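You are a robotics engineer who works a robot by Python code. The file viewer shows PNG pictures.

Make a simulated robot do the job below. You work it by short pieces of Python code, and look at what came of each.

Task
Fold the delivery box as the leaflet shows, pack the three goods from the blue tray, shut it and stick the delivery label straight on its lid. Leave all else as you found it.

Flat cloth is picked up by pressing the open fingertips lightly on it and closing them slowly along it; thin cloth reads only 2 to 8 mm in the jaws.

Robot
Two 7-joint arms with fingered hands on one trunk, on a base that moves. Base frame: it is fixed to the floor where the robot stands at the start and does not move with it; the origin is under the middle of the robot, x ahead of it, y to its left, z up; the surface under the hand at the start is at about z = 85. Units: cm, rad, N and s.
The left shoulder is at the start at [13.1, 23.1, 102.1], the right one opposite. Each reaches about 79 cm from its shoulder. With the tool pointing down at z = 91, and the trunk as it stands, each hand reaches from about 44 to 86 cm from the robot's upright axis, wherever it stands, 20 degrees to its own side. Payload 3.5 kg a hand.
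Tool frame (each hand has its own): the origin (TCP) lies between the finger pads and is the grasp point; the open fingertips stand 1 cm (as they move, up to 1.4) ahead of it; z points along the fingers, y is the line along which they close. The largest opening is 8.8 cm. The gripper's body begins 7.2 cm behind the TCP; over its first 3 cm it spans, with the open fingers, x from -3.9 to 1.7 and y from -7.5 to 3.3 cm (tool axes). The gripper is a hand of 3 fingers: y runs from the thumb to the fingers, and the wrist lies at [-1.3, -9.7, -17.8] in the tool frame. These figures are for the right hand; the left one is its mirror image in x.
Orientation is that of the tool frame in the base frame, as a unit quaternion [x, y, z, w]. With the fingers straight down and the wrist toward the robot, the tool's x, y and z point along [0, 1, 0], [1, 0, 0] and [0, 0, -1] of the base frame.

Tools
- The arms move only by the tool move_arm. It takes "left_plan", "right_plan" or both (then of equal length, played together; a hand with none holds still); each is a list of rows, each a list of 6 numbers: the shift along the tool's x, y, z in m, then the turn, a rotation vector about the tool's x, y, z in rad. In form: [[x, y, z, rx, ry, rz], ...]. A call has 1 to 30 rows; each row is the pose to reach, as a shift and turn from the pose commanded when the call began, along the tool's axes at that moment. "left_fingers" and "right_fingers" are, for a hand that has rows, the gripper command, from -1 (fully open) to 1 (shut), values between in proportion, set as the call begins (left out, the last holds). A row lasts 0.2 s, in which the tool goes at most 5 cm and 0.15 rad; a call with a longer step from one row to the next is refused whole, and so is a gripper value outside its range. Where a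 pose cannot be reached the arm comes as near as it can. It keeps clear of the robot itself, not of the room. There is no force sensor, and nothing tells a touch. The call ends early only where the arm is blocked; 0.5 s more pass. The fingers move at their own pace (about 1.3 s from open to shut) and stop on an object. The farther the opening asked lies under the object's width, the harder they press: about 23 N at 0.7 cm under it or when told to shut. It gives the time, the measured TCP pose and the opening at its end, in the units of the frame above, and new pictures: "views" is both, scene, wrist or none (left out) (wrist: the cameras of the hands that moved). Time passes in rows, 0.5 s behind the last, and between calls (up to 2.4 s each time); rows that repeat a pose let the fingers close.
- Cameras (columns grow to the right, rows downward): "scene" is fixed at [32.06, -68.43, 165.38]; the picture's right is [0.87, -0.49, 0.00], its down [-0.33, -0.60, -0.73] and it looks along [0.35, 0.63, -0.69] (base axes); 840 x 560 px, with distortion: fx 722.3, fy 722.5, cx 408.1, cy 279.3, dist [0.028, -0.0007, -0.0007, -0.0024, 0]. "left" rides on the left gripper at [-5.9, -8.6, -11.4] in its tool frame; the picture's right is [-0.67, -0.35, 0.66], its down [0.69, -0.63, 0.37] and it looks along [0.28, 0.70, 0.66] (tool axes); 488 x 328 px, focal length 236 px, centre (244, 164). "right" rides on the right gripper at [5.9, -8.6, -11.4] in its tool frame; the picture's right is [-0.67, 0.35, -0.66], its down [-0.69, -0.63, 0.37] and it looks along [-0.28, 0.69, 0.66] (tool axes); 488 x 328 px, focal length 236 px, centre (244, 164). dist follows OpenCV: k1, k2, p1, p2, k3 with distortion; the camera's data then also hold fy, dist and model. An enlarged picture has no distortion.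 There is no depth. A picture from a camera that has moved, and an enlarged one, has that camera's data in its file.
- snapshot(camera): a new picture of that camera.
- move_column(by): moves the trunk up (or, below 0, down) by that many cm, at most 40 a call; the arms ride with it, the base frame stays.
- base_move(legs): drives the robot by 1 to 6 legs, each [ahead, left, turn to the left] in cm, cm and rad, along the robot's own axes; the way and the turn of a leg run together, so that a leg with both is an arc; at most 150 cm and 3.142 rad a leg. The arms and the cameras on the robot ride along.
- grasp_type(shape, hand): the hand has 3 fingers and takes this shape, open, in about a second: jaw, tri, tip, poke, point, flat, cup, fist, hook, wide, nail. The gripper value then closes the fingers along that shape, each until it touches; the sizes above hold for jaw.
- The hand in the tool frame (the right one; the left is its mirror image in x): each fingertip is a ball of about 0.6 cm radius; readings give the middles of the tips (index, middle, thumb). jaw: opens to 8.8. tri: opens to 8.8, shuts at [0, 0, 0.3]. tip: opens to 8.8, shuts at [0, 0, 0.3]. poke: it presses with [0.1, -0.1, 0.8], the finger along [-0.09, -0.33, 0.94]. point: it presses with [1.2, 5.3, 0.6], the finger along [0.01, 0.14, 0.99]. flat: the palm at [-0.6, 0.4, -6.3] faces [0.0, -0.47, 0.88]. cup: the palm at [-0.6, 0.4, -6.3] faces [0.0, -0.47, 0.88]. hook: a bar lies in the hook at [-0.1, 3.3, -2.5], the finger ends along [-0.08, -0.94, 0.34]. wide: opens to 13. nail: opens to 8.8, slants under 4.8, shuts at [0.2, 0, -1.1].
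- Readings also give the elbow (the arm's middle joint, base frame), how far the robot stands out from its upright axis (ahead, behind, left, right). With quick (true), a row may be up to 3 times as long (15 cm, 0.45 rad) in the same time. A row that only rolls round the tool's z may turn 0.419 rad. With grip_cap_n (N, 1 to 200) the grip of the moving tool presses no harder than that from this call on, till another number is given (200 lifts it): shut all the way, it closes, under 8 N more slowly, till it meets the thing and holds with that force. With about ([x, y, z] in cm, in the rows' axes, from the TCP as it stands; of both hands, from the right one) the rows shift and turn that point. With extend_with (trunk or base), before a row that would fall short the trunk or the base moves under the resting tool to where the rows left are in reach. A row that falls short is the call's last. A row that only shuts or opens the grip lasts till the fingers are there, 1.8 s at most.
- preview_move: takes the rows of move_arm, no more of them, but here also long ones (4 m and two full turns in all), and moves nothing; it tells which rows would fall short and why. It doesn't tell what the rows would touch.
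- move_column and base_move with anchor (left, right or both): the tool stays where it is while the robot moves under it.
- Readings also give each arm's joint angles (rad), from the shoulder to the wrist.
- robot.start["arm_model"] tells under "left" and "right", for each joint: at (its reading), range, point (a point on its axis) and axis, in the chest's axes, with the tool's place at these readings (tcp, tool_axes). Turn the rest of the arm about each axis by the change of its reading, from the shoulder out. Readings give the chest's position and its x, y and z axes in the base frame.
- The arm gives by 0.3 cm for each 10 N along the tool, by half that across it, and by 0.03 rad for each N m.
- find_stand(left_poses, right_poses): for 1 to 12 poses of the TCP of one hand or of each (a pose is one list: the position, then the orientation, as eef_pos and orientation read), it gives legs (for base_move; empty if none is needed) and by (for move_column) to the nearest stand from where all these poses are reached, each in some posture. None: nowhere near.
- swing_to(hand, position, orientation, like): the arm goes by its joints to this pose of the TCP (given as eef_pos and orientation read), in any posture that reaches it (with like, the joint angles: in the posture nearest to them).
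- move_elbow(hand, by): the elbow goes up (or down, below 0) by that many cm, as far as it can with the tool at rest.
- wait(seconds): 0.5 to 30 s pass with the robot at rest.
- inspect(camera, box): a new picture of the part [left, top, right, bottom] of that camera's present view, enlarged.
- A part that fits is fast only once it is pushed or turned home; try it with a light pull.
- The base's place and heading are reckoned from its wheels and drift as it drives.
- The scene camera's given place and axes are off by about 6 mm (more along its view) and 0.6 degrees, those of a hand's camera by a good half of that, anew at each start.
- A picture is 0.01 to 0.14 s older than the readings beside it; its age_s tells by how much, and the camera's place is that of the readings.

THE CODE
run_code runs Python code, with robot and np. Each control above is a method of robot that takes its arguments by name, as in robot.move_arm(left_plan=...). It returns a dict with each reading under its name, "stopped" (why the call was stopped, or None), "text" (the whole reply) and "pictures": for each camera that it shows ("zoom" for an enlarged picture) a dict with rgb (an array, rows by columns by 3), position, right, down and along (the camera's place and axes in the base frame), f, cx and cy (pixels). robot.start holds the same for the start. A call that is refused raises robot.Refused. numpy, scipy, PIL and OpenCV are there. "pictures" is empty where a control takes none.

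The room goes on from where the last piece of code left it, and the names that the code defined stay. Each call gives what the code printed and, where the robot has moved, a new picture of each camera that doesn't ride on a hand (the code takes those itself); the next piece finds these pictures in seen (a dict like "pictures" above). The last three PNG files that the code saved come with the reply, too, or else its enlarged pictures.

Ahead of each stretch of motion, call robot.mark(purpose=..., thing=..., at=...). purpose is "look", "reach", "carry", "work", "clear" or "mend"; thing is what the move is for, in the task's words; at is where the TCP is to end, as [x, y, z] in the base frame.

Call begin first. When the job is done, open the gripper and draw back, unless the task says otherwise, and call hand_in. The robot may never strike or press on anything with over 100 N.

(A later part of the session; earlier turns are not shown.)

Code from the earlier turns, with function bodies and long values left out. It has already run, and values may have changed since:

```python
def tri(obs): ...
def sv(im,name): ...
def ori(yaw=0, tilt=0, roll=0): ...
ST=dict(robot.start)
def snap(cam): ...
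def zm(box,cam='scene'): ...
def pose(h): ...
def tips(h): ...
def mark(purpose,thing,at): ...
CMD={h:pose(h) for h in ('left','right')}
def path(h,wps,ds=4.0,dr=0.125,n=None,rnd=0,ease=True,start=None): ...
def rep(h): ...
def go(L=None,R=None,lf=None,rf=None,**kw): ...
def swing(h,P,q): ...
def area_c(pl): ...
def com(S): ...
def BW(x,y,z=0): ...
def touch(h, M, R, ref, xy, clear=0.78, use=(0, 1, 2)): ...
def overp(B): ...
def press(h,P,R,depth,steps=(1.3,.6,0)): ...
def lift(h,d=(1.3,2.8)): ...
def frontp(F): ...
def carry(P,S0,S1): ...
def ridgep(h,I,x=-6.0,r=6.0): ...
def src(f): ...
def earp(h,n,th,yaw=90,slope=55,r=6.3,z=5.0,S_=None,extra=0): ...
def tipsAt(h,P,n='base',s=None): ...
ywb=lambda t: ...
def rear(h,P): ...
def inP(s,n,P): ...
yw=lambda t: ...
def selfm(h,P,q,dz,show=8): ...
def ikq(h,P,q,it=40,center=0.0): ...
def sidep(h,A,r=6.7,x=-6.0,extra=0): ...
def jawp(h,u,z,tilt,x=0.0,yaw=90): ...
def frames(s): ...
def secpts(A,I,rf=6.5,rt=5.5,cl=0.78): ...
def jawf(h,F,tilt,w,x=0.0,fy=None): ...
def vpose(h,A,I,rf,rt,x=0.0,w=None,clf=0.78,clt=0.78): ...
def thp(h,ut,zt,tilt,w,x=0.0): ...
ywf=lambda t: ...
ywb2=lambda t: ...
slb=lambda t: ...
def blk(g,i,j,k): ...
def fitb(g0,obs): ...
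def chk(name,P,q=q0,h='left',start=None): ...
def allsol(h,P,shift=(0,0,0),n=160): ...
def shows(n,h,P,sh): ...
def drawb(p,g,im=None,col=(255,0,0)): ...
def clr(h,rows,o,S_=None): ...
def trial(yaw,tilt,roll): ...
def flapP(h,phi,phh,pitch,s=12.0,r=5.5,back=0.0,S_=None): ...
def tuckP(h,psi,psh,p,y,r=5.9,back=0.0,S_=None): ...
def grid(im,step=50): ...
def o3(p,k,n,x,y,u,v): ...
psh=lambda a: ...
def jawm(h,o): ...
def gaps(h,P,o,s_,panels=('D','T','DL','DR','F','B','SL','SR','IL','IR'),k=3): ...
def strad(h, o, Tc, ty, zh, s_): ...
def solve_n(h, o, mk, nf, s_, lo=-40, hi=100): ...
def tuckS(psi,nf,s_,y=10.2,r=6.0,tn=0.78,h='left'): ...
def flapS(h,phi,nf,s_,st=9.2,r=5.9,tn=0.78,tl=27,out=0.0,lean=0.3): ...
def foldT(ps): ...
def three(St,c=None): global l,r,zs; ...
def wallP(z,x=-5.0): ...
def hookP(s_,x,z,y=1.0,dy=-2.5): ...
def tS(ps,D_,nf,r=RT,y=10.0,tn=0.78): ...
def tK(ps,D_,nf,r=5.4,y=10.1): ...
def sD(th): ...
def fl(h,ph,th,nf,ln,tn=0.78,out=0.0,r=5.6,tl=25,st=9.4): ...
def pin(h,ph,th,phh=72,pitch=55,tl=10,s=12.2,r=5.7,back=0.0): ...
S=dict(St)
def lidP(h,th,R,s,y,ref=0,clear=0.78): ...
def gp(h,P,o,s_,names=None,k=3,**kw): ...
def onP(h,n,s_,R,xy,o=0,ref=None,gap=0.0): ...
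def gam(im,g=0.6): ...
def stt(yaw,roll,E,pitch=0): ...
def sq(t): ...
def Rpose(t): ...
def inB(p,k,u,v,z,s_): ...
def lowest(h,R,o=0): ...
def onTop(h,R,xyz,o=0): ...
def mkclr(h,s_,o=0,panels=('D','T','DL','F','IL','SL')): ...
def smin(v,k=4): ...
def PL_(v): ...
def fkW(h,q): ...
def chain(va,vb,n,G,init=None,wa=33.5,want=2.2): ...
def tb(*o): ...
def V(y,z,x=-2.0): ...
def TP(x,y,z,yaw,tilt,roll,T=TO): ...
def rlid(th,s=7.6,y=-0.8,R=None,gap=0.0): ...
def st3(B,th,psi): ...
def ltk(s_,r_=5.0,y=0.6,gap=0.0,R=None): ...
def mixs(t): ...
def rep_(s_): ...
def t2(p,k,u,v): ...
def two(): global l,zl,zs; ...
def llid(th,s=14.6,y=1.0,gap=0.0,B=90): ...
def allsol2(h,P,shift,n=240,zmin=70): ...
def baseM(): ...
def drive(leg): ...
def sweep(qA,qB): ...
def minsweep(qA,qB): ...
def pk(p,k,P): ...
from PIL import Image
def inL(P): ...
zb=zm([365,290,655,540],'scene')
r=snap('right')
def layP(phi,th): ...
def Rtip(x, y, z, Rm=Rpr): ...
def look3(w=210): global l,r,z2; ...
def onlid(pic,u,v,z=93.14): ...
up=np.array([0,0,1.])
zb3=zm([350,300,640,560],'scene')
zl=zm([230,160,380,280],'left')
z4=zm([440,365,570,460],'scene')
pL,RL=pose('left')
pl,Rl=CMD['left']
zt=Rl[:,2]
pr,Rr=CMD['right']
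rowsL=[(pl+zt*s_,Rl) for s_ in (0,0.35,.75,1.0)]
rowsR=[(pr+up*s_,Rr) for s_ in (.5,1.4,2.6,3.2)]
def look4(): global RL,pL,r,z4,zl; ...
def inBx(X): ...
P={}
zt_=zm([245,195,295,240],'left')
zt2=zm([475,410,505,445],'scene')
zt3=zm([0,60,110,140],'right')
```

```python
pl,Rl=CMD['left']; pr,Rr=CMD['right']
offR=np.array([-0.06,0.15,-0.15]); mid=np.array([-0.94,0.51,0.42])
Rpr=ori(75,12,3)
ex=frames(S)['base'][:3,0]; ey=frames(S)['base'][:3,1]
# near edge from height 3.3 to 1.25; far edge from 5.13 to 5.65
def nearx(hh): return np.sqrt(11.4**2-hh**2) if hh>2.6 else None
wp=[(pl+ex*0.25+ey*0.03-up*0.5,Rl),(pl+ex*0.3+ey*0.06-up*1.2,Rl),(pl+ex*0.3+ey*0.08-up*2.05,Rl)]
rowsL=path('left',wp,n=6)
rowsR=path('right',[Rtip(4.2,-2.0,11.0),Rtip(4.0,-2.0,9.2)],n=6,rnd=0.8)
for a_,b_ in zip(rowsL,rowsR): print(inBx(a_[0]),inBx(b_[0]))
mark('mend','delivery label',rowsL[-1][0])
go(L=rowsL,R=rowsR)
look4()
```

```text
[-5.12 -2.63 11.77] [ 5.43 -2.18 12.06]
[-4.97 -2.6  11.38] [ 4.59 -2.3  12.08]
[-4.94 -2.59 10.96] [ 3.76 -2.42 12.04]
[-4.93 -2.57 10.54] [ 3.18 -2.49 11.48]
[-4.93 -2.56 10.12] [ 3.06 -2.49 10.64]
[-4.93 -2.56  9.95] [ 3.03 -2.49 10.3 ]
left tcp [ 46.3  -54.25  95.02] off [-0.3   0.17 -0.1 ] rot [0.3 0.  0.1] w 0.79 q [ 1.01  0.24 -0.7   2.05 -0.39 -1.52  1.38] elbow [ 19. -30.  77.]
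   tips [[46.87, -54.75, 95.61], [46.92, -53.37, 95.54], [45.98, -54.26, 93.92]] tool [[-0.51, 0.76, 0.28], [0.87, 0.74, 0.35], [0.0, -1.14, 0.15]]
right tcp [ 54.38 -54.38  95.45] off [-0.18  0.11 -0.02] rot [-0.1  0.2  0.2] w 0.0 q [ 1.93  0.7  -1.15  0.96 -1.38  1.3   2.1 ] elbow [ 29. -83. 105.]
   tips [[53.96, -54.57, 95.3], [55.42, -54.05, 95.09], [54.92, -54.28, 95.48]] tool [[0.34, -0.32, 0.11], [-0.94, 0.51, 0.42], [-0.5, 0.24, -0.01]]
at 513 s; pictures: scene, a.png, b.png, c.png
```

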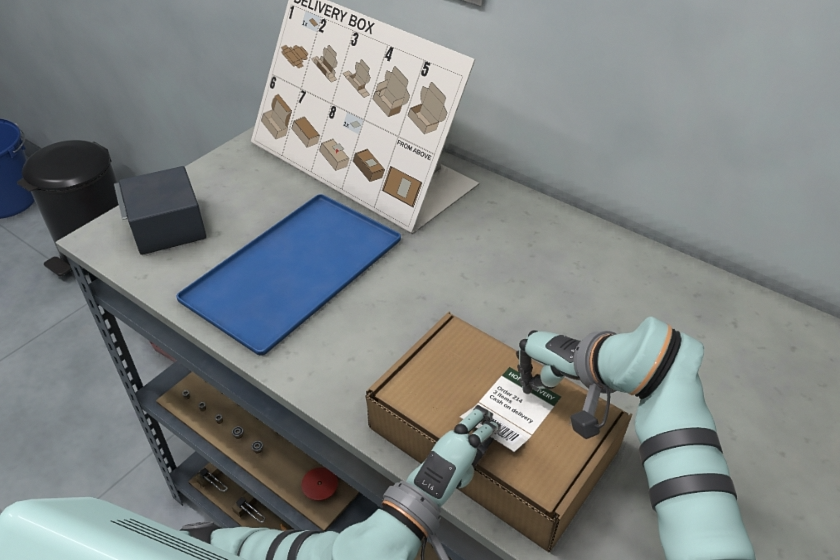

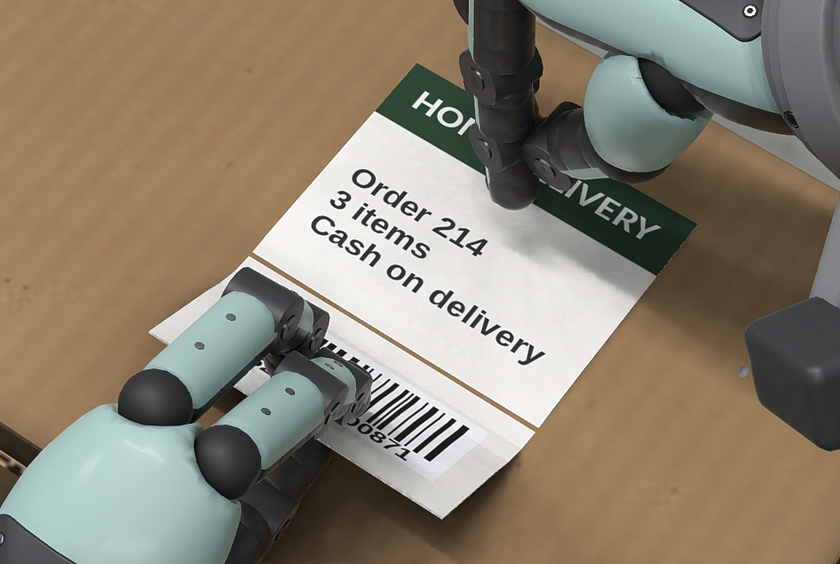

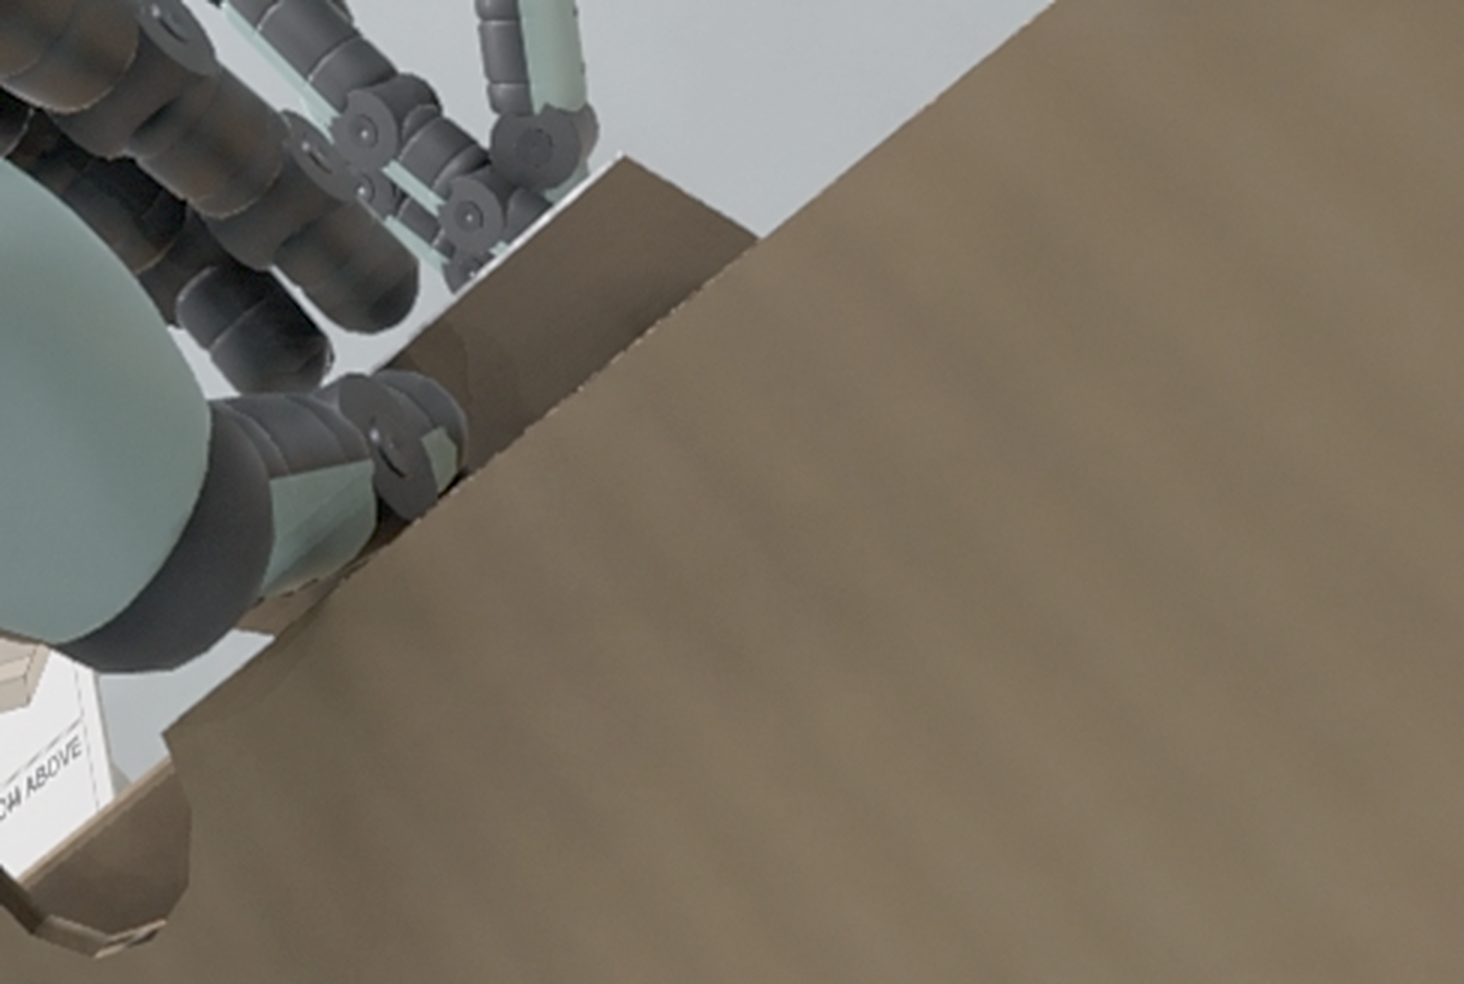

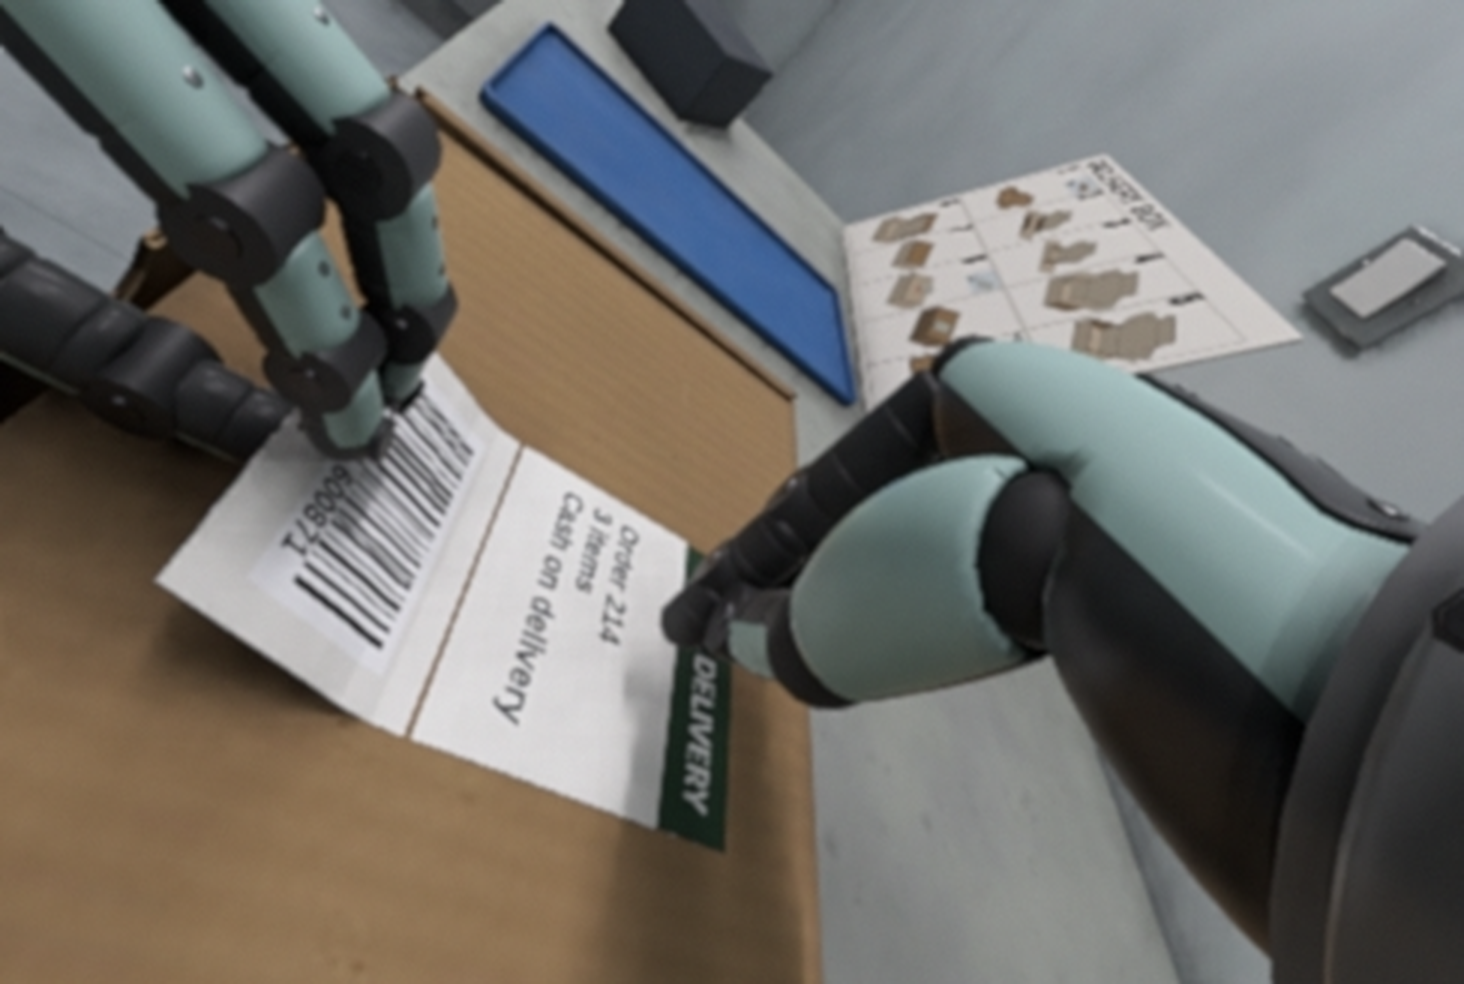

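```python
for n,(u,v) in {'FL':(418,63),'FR':(698,224),'LR':(537,430),'LL':(251,255),'GL':(376,111),'GR':(657,276)}.items(): print(n,onlid(z4,u,v))
P={}
P['NR']=tri([(z4,442,519),t2(zl,3,623,152),t2(r,3,154,580)]); P['FR']=tri([(z4,698,224),t2(r,3,724,853)]); P['LR']=tri([(z4,537,430),t2(r,3,407,737)]); P['LL']=tri([(z4,251,255),t2(r,3,523,446)])
for k,(X,res) in P.items(): print(k,np.round(X,2),np.round(res,2),inL(X),inBx(X))
zb4=zm([350,300,640,560],'scene'); sv(zb4['rgb'],'a.png')
zt3=zm([80,190,180,265],'right'); sv(np.array(Image.fromarray(gam(zt3['rgb'],0.9)).resize((1464,984),Image.LANCZOS)),'b.png')
zt4=zm([20,105,130,180],'right'); sv(np.array(Image.fromarray(gam(zt4['rgb'],0.55)).resize((1464,984),Image.LANCZOS)),'c.png')
```

```text
FL [5.71 1.81 7.97]
FR [ 5.72 -5.8   7.97]
LR [-1.39 -5.85  7.97]
LL [-1.42  1.74  7.97]
GL [3.86 1.8  7.97]
GR [ 3.86 -5.81  7.97]
NR [ 45.99 -57.62  94.61] [0.05 0.09 0.06] [-3.37 -0.54 -0.1 ] [-5.49 -5.78  9.44]
FR [ 57.03 -57.89  93.33] [0.02 0.02] [-3.62  2.79 10.5 ] [ 5.55 -5.85  8.16]
LR [ 50.19 -57.71  93.  ] [0.01 0.01] [-3.44 -0.3   4.39] [-1.29 -5.8   7.83]
LL [ 50.3  -50.12  93.03] [0.04 0.04] [ 4.15 -0.14  4.44] [-1.31  1.8   7.86]
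at 513 s; pictures: a.png, b.png, c.png
```

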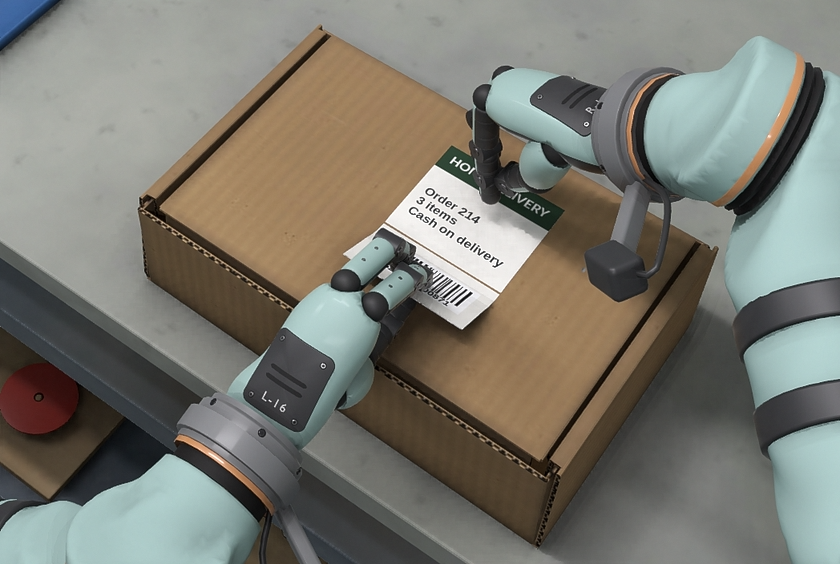

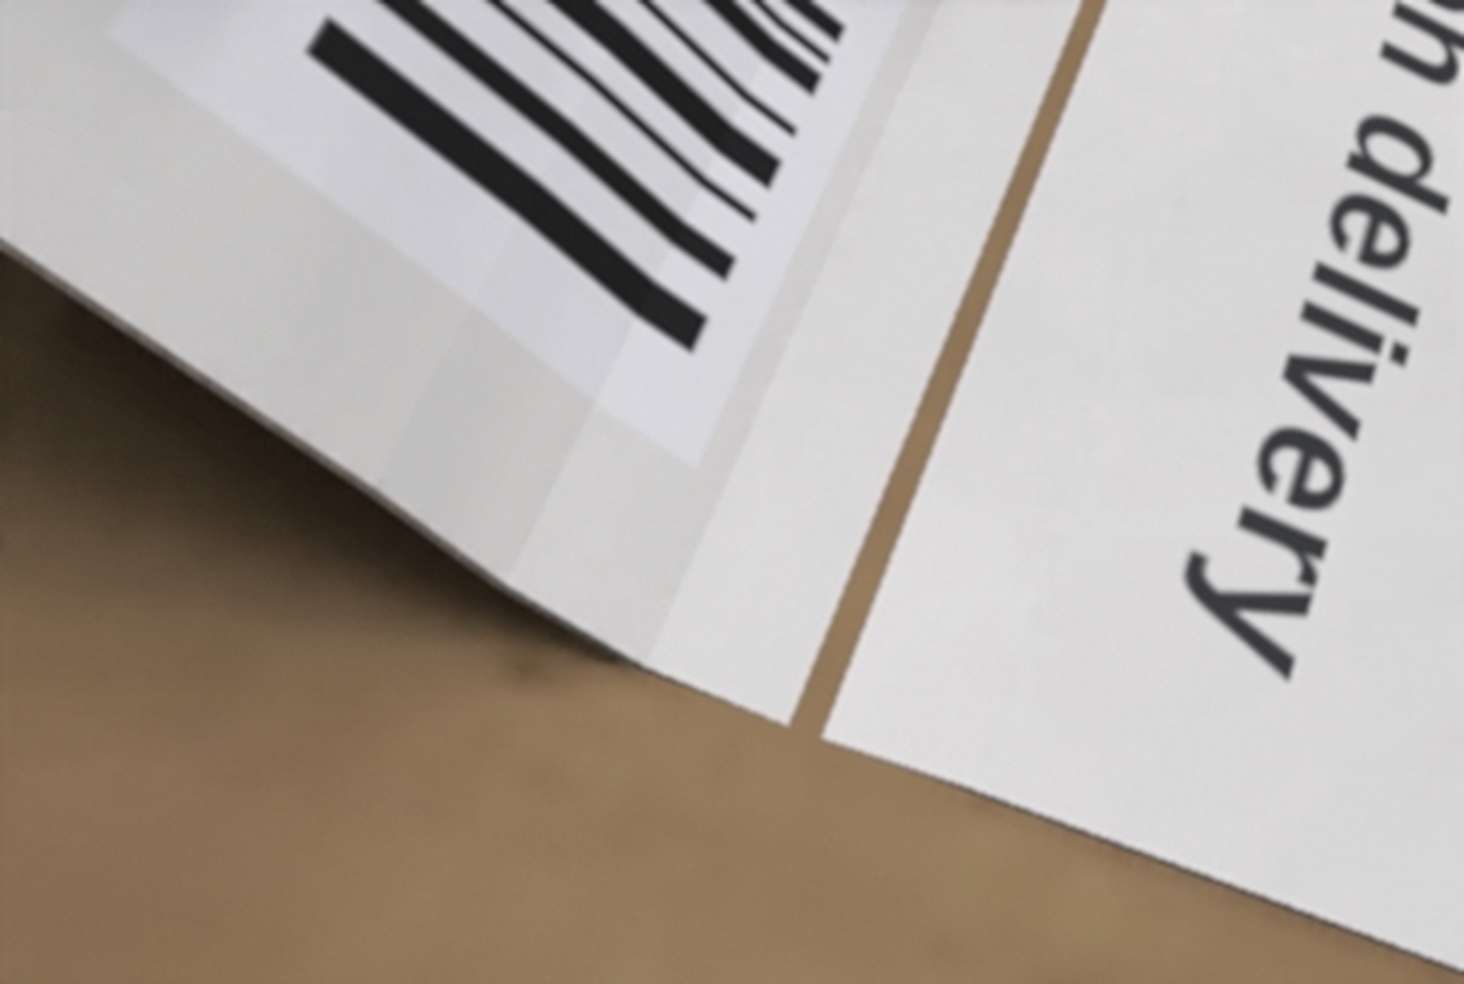

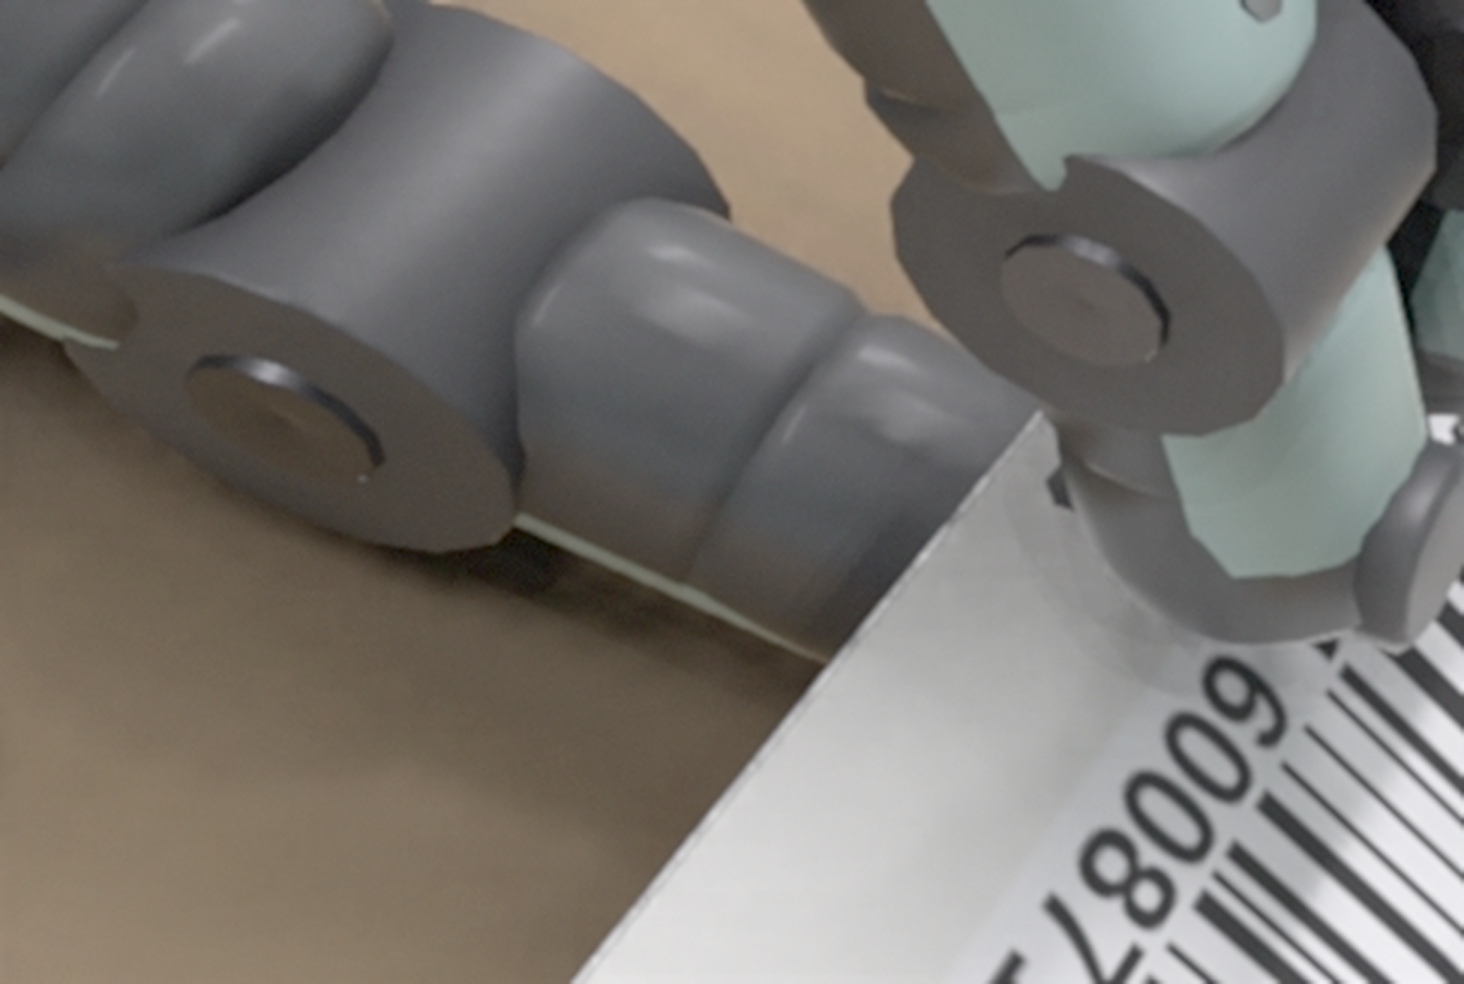

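```python
pr,Rr=CMD['right']
seq=[(0,-.6),(0,-1.1),(0,-1.4),(0,-1.5),(0,-1.5),(0,-1.2),(-.6,-.5),(-2.1,-.3),(-3.6,-.5),(-4.0,-1.0),(-4.0,-1.35),(-4.0,-1.55),(-4.0,-1.6)]
rowsR=[(pr+ex*dx+up*dz,Rr) for dx,dz in seq]
mark('work','delivery label',rowsR[-1][0])
go(R=rowsR); rep('left')
look4()
```

```text
right tcp [ 50.44 -54.39  94.09] off [-0.12  0.03  0.22] rot [ 0.  -0.4  0.2] w 0.0 q [ 1.86  0.83 -1.14  1.28 -1.42  1.16  2.32] elbow [ 28. -88. 104.]
   tips [[50.03, -54.58, 93.93], [51.48, -54.06, 93.74], [50.98, -54.3, 94.13]] tool [[0.34, -0.32, 0.11], [-0.94, 0.51, 0.42], [-0.5, 0.24, -0.01]]
left tcp [ 46.26 -54.25  95.04] off [-0.34  0.16 -0.08] rot [0.3 0.  0.1] w 0.88 q [ 1.01  0.24 -0.7   2.05 -0.39 -1.52  1.39] elbow [ 19. -30.  77.]
   tips [[46.95, -54.76, 95.79], [46.91, -53.41, 95.81], [45.93, -54.27, 93.94]] tool [[-0.52, 0.96, 0.33], [0.83, 0.98, 0.28], [0.0, -1.14, 0.15]]
at 516 s; pictures: scene, a.png, b.png, c.png
```

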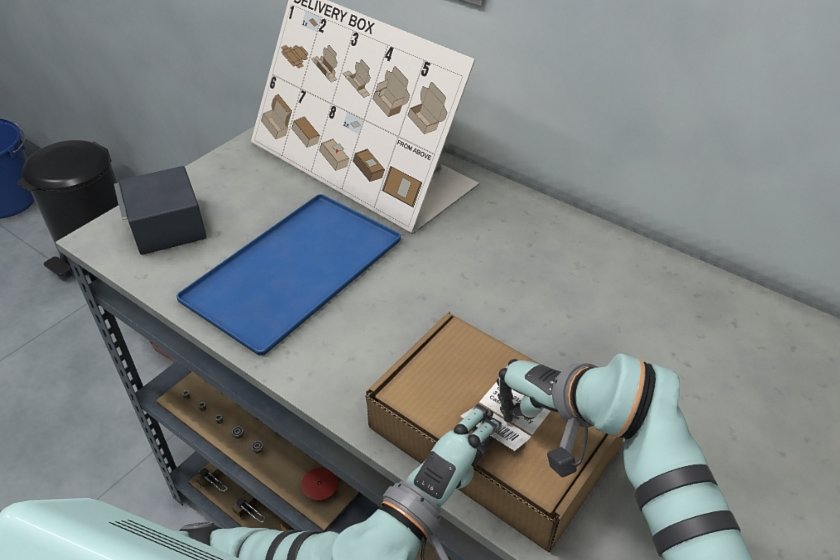

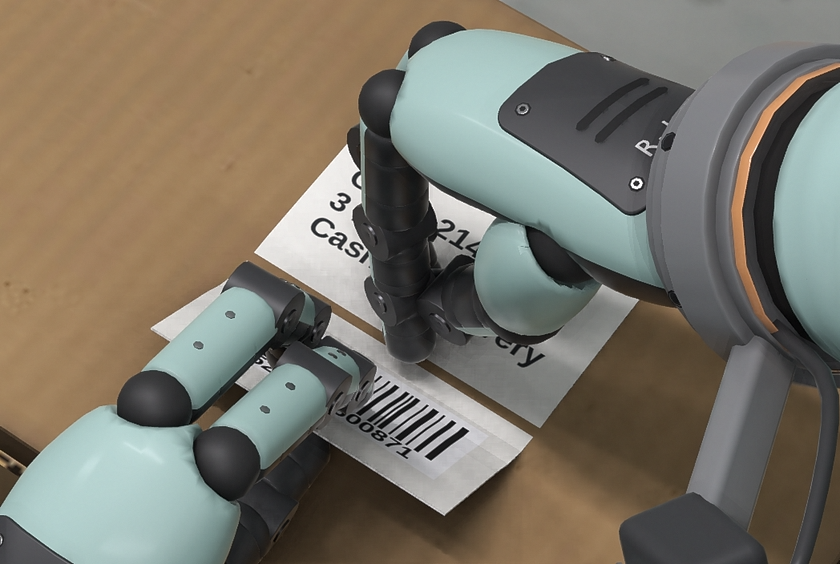

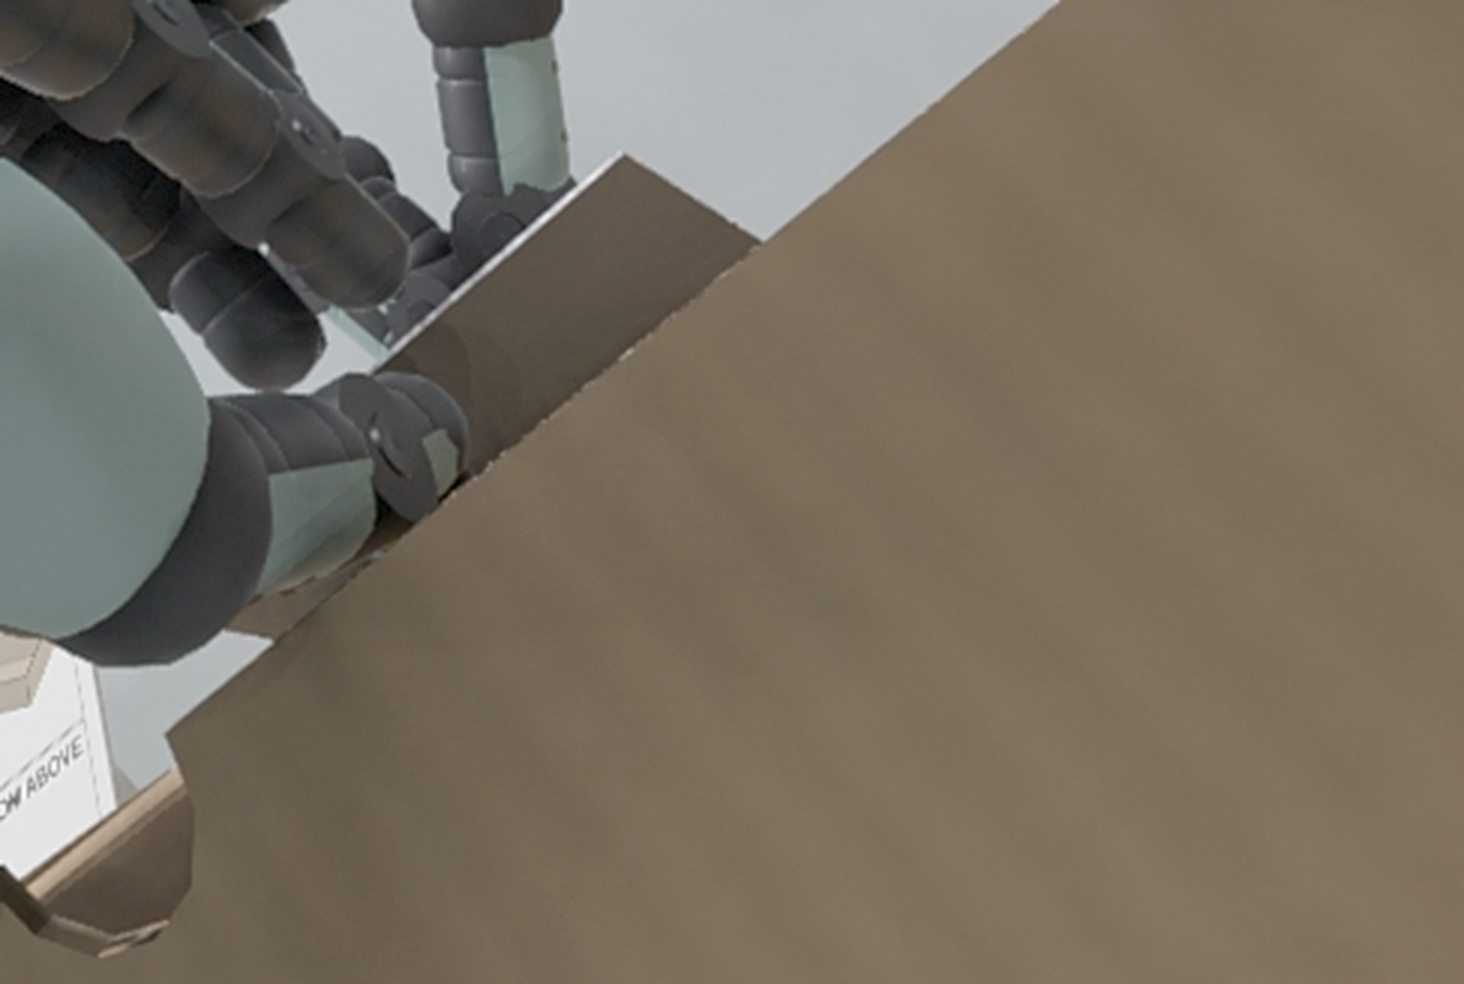

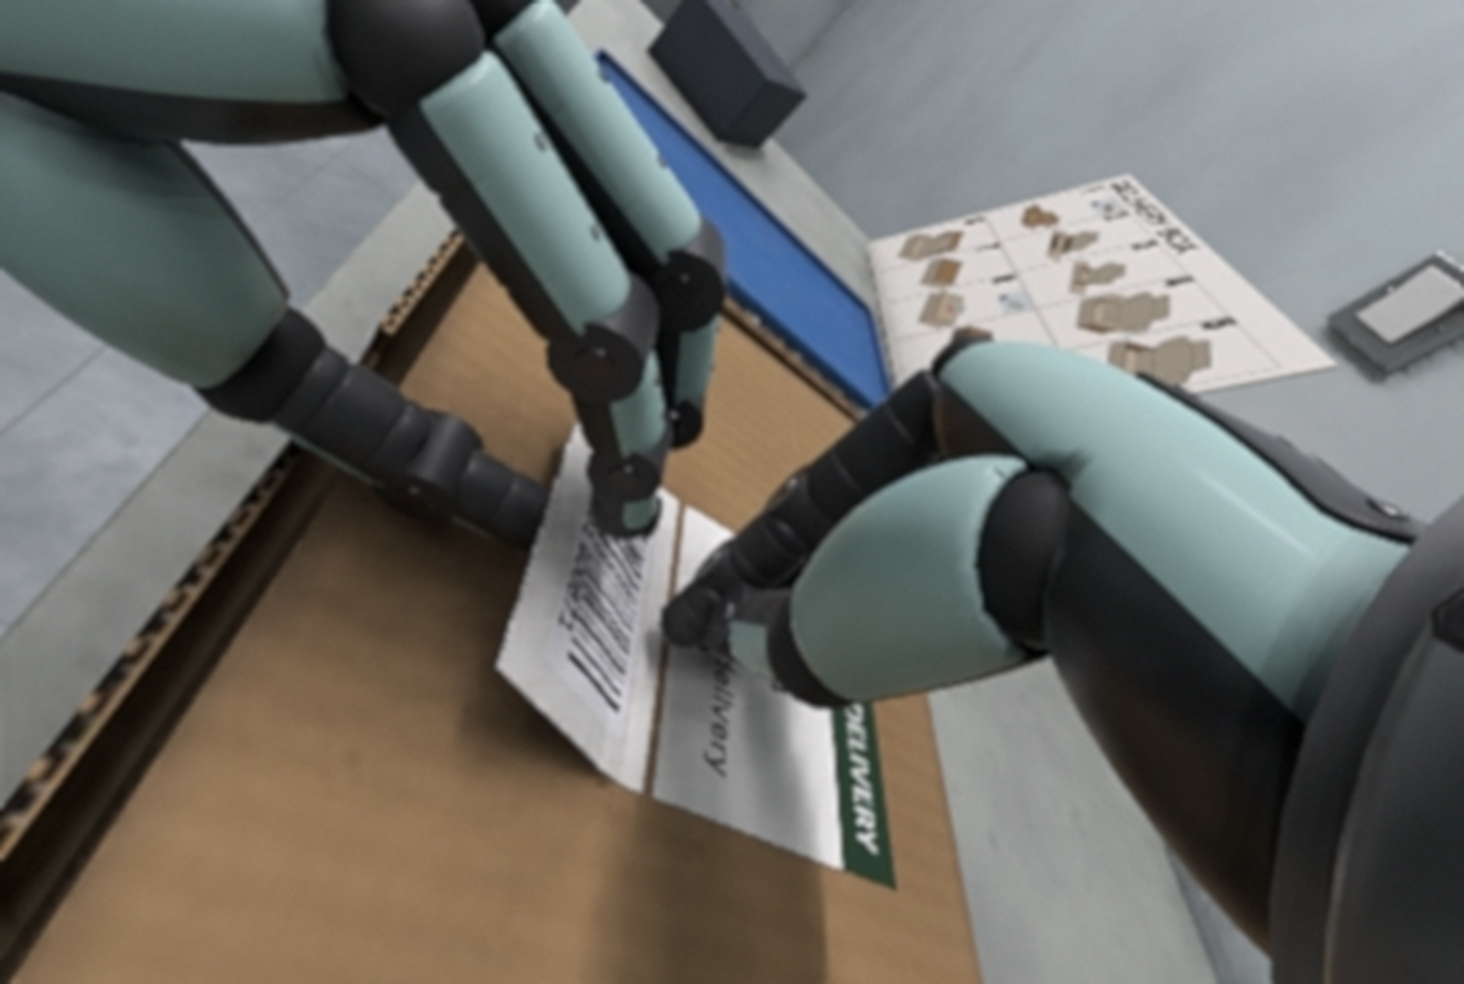

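```python
pl,Rl=CMD['left']
rowsL=[(pl-ex*s_+up*0.3*min(1,s_/0.5),Rl) for s_ in (.1,.25,.4,.55,.7)]
mark('clear','delivery label',rowsL[-1][0])
go(L=rowsL); rep('right')
look4()
```

```text
left tcp [ 45.71 -54.23  95.24] off [-0.2   0.17 -0.18] rot [0.3 0.  0.1] w 0.72 q [ 1.    0.23 -0.7   2.07 -0.39 -1.53  1.37] elbow [ 19. -30.  77.]
   tips [[46.47, -54.74, 96.05], [46.4, -53.29, 96.0], [45.6, -54.19, 94.1]] tool [[-0.52, 1.05, 0.37], [0.93, 0.99, 0.32], [0.05, -1.08, 0.37]]
right tcp [ 50.44 -54.39  94.09] off [-0.12  0.03  0.22] rot [ 0.  -0.4  0.2] w 0.0 q [ 1.86  0.83 -1.14  1.28 -1.42  1.16  2.32] elbow [ 28. -88. 104.]
   tips [[50.03, -54.58, 93.93], [51.48, -54.06, 93.74], [50.98, -54.3, 94.13]] tool [[0.34, -0.32, 0.11], [-0.94, 0.51, 0.42], [-0.5, 0.24, -0.01]]
at 518 s; pictures: scene, a.png, b.png, c.png
```

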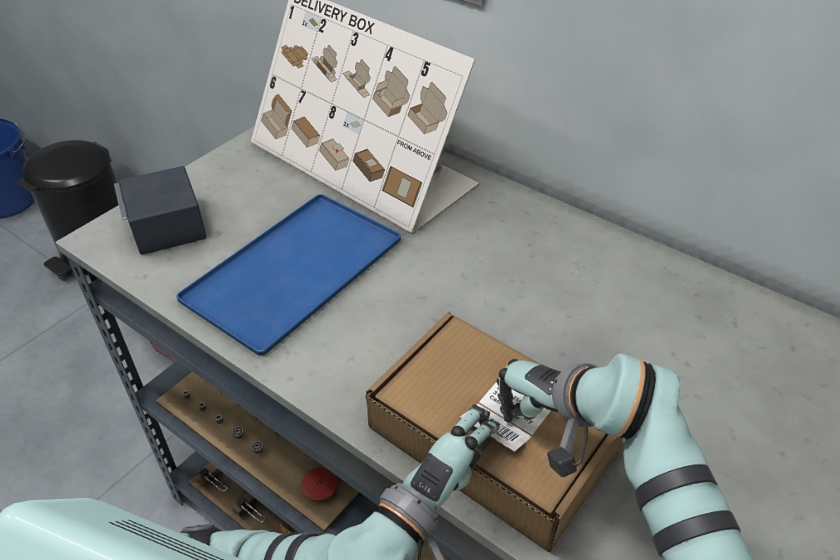

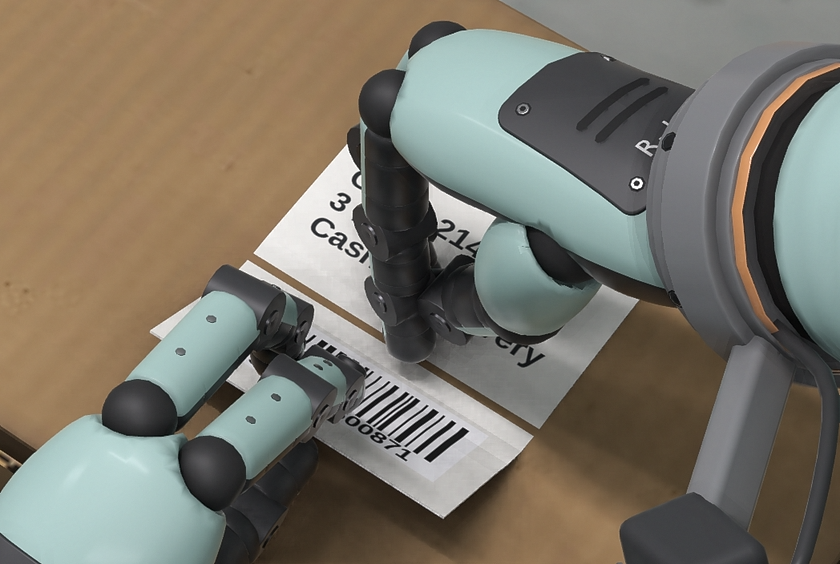

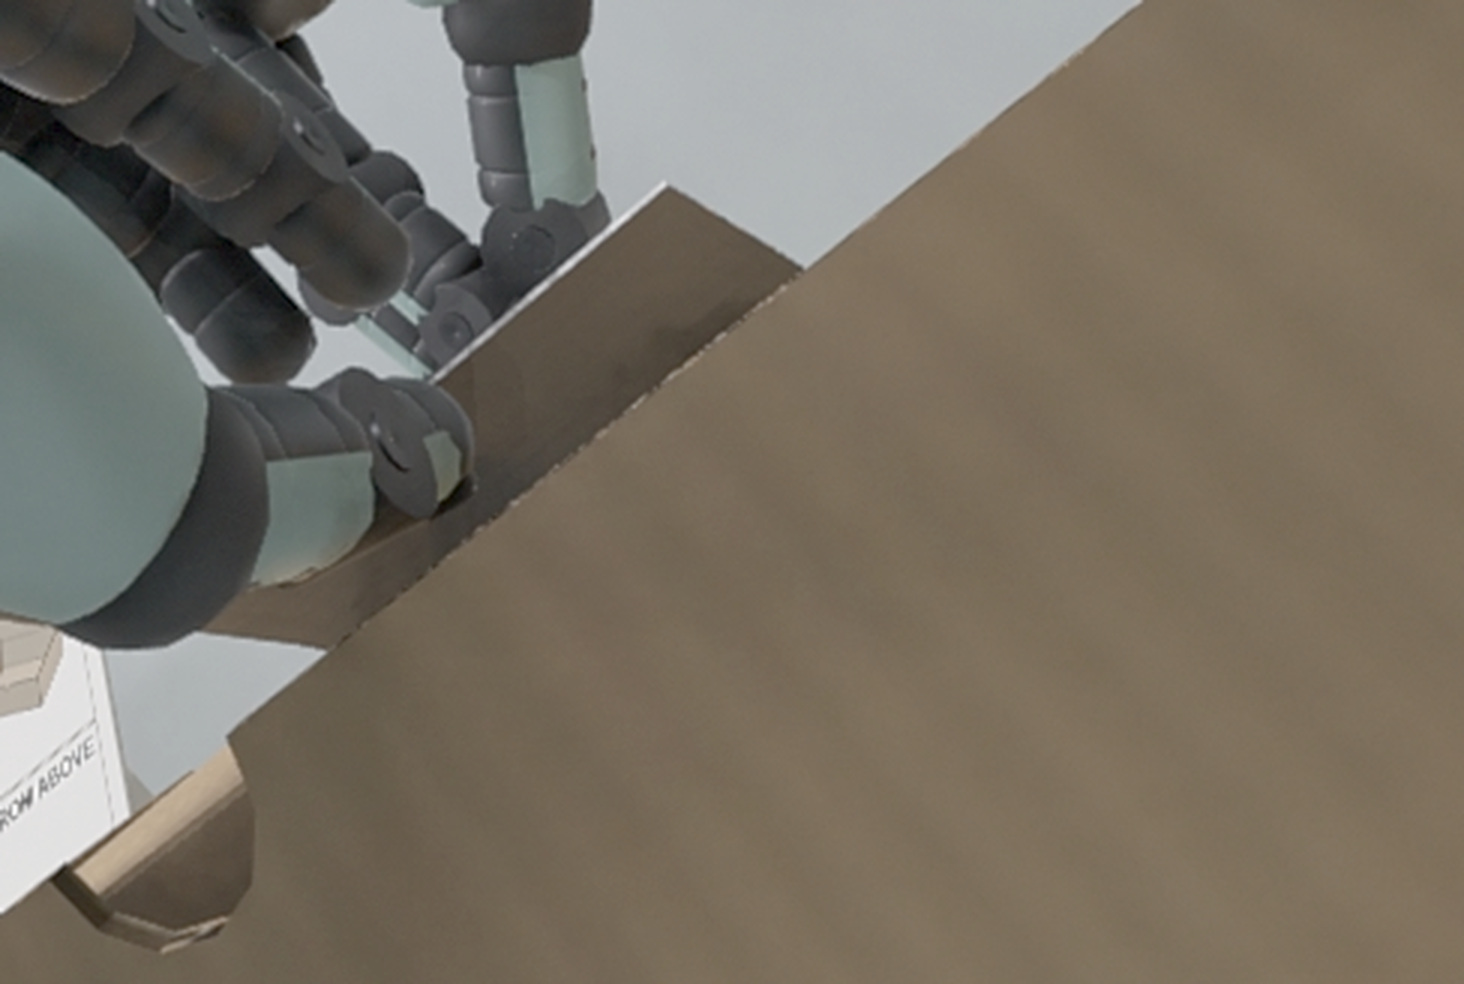

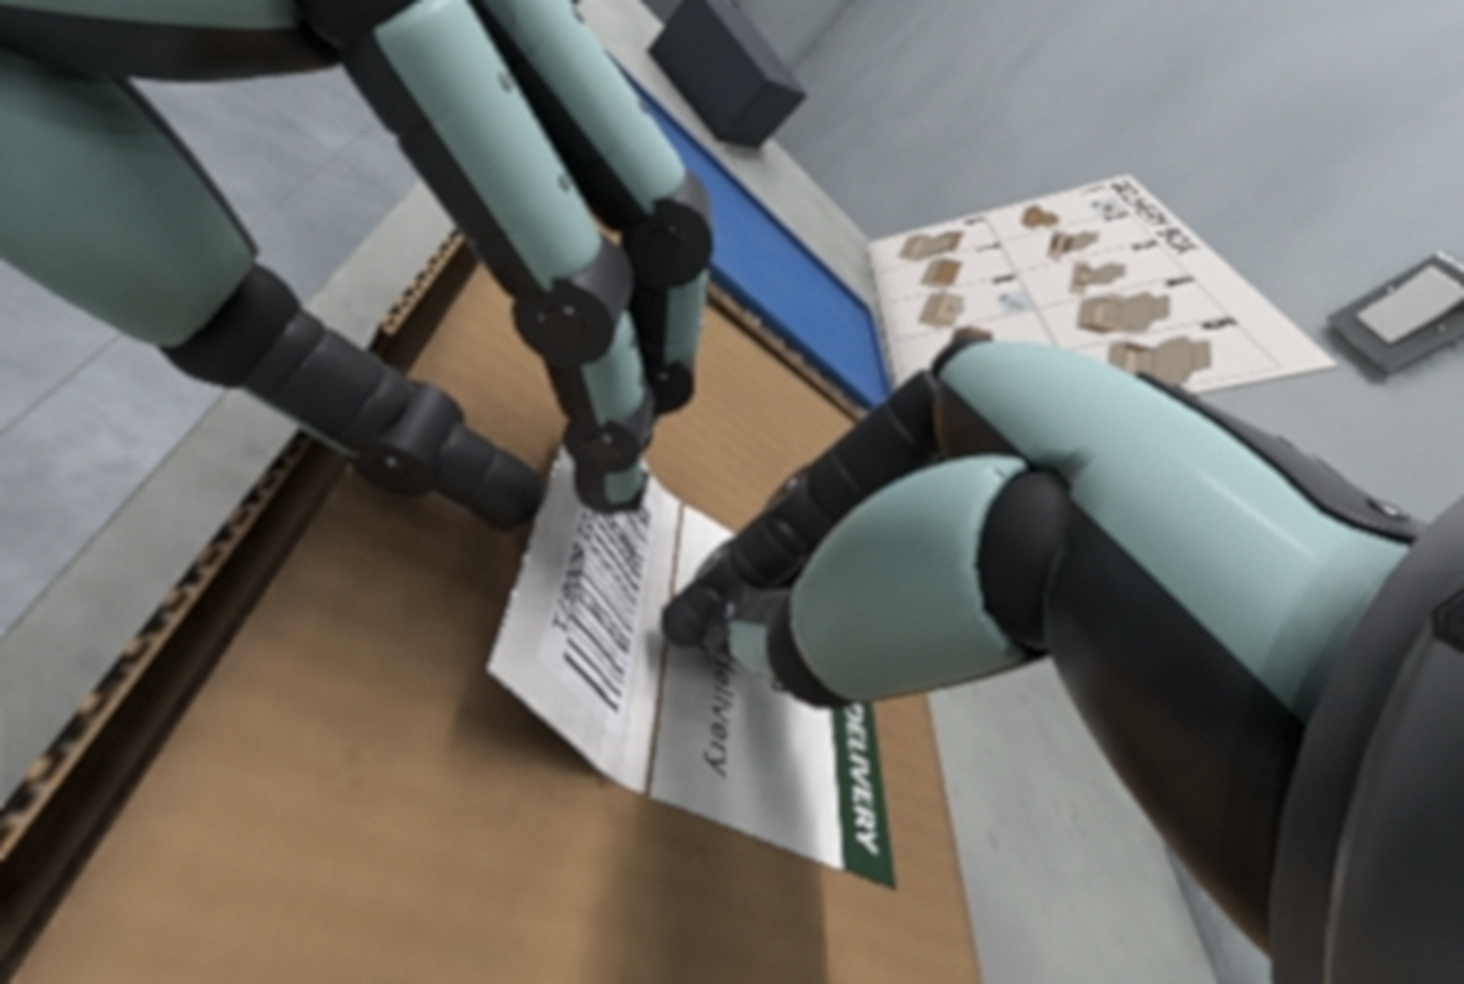

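```python
pl,Rl=CMD['left']
rowsL=[(pl-ex*s_,Rl) for s_ in (.15,.3,.45,.6,.8)]
mark('clear','delivery label',rowsL[-1][0])
go(L=rowsL); rep('right')
look4()
```

```text
left tcp [ 44.79 -54.18  95.31] off [-0.31  0.21 -0.11] rot [0.3 0.  0.1] w 0.72 q [ 1.    0.23 -0.72  2.1  -0.39 -1.56  1.38] elbow [ 19. -30.  77.]
   tips [[45.56, -54.69, 96.12], [45.49, -53.24, 96.07], [44.69, -54.15, 94.17]] tool [[-0.52, 1.05, 0.37], [0.93, 0.99, 0.32], [0.05, -1.08, 0.37]]
right tcp [ 50.43 -54.4   94.09] off [-0.13  0.02  0.22] rot [ 0.  -0.4  0.2] w 0.0 q [ 1.86  0.83 -1.14  1.28 -1.42  1.16  2.32] elbow [ 29. -88. 104.]
   tips [[50.02, -54.59, 93.93], [51.48, -54.07, 93.74], [50.98, -54.31, 94.13]] tool [[0.34, -0.32, 0.11], [-0.94, 0.51, 0.42], [-0.5, 0.24, -0.01]]
at 519 s; pictures: scene, a.png, b.png, c.png
```

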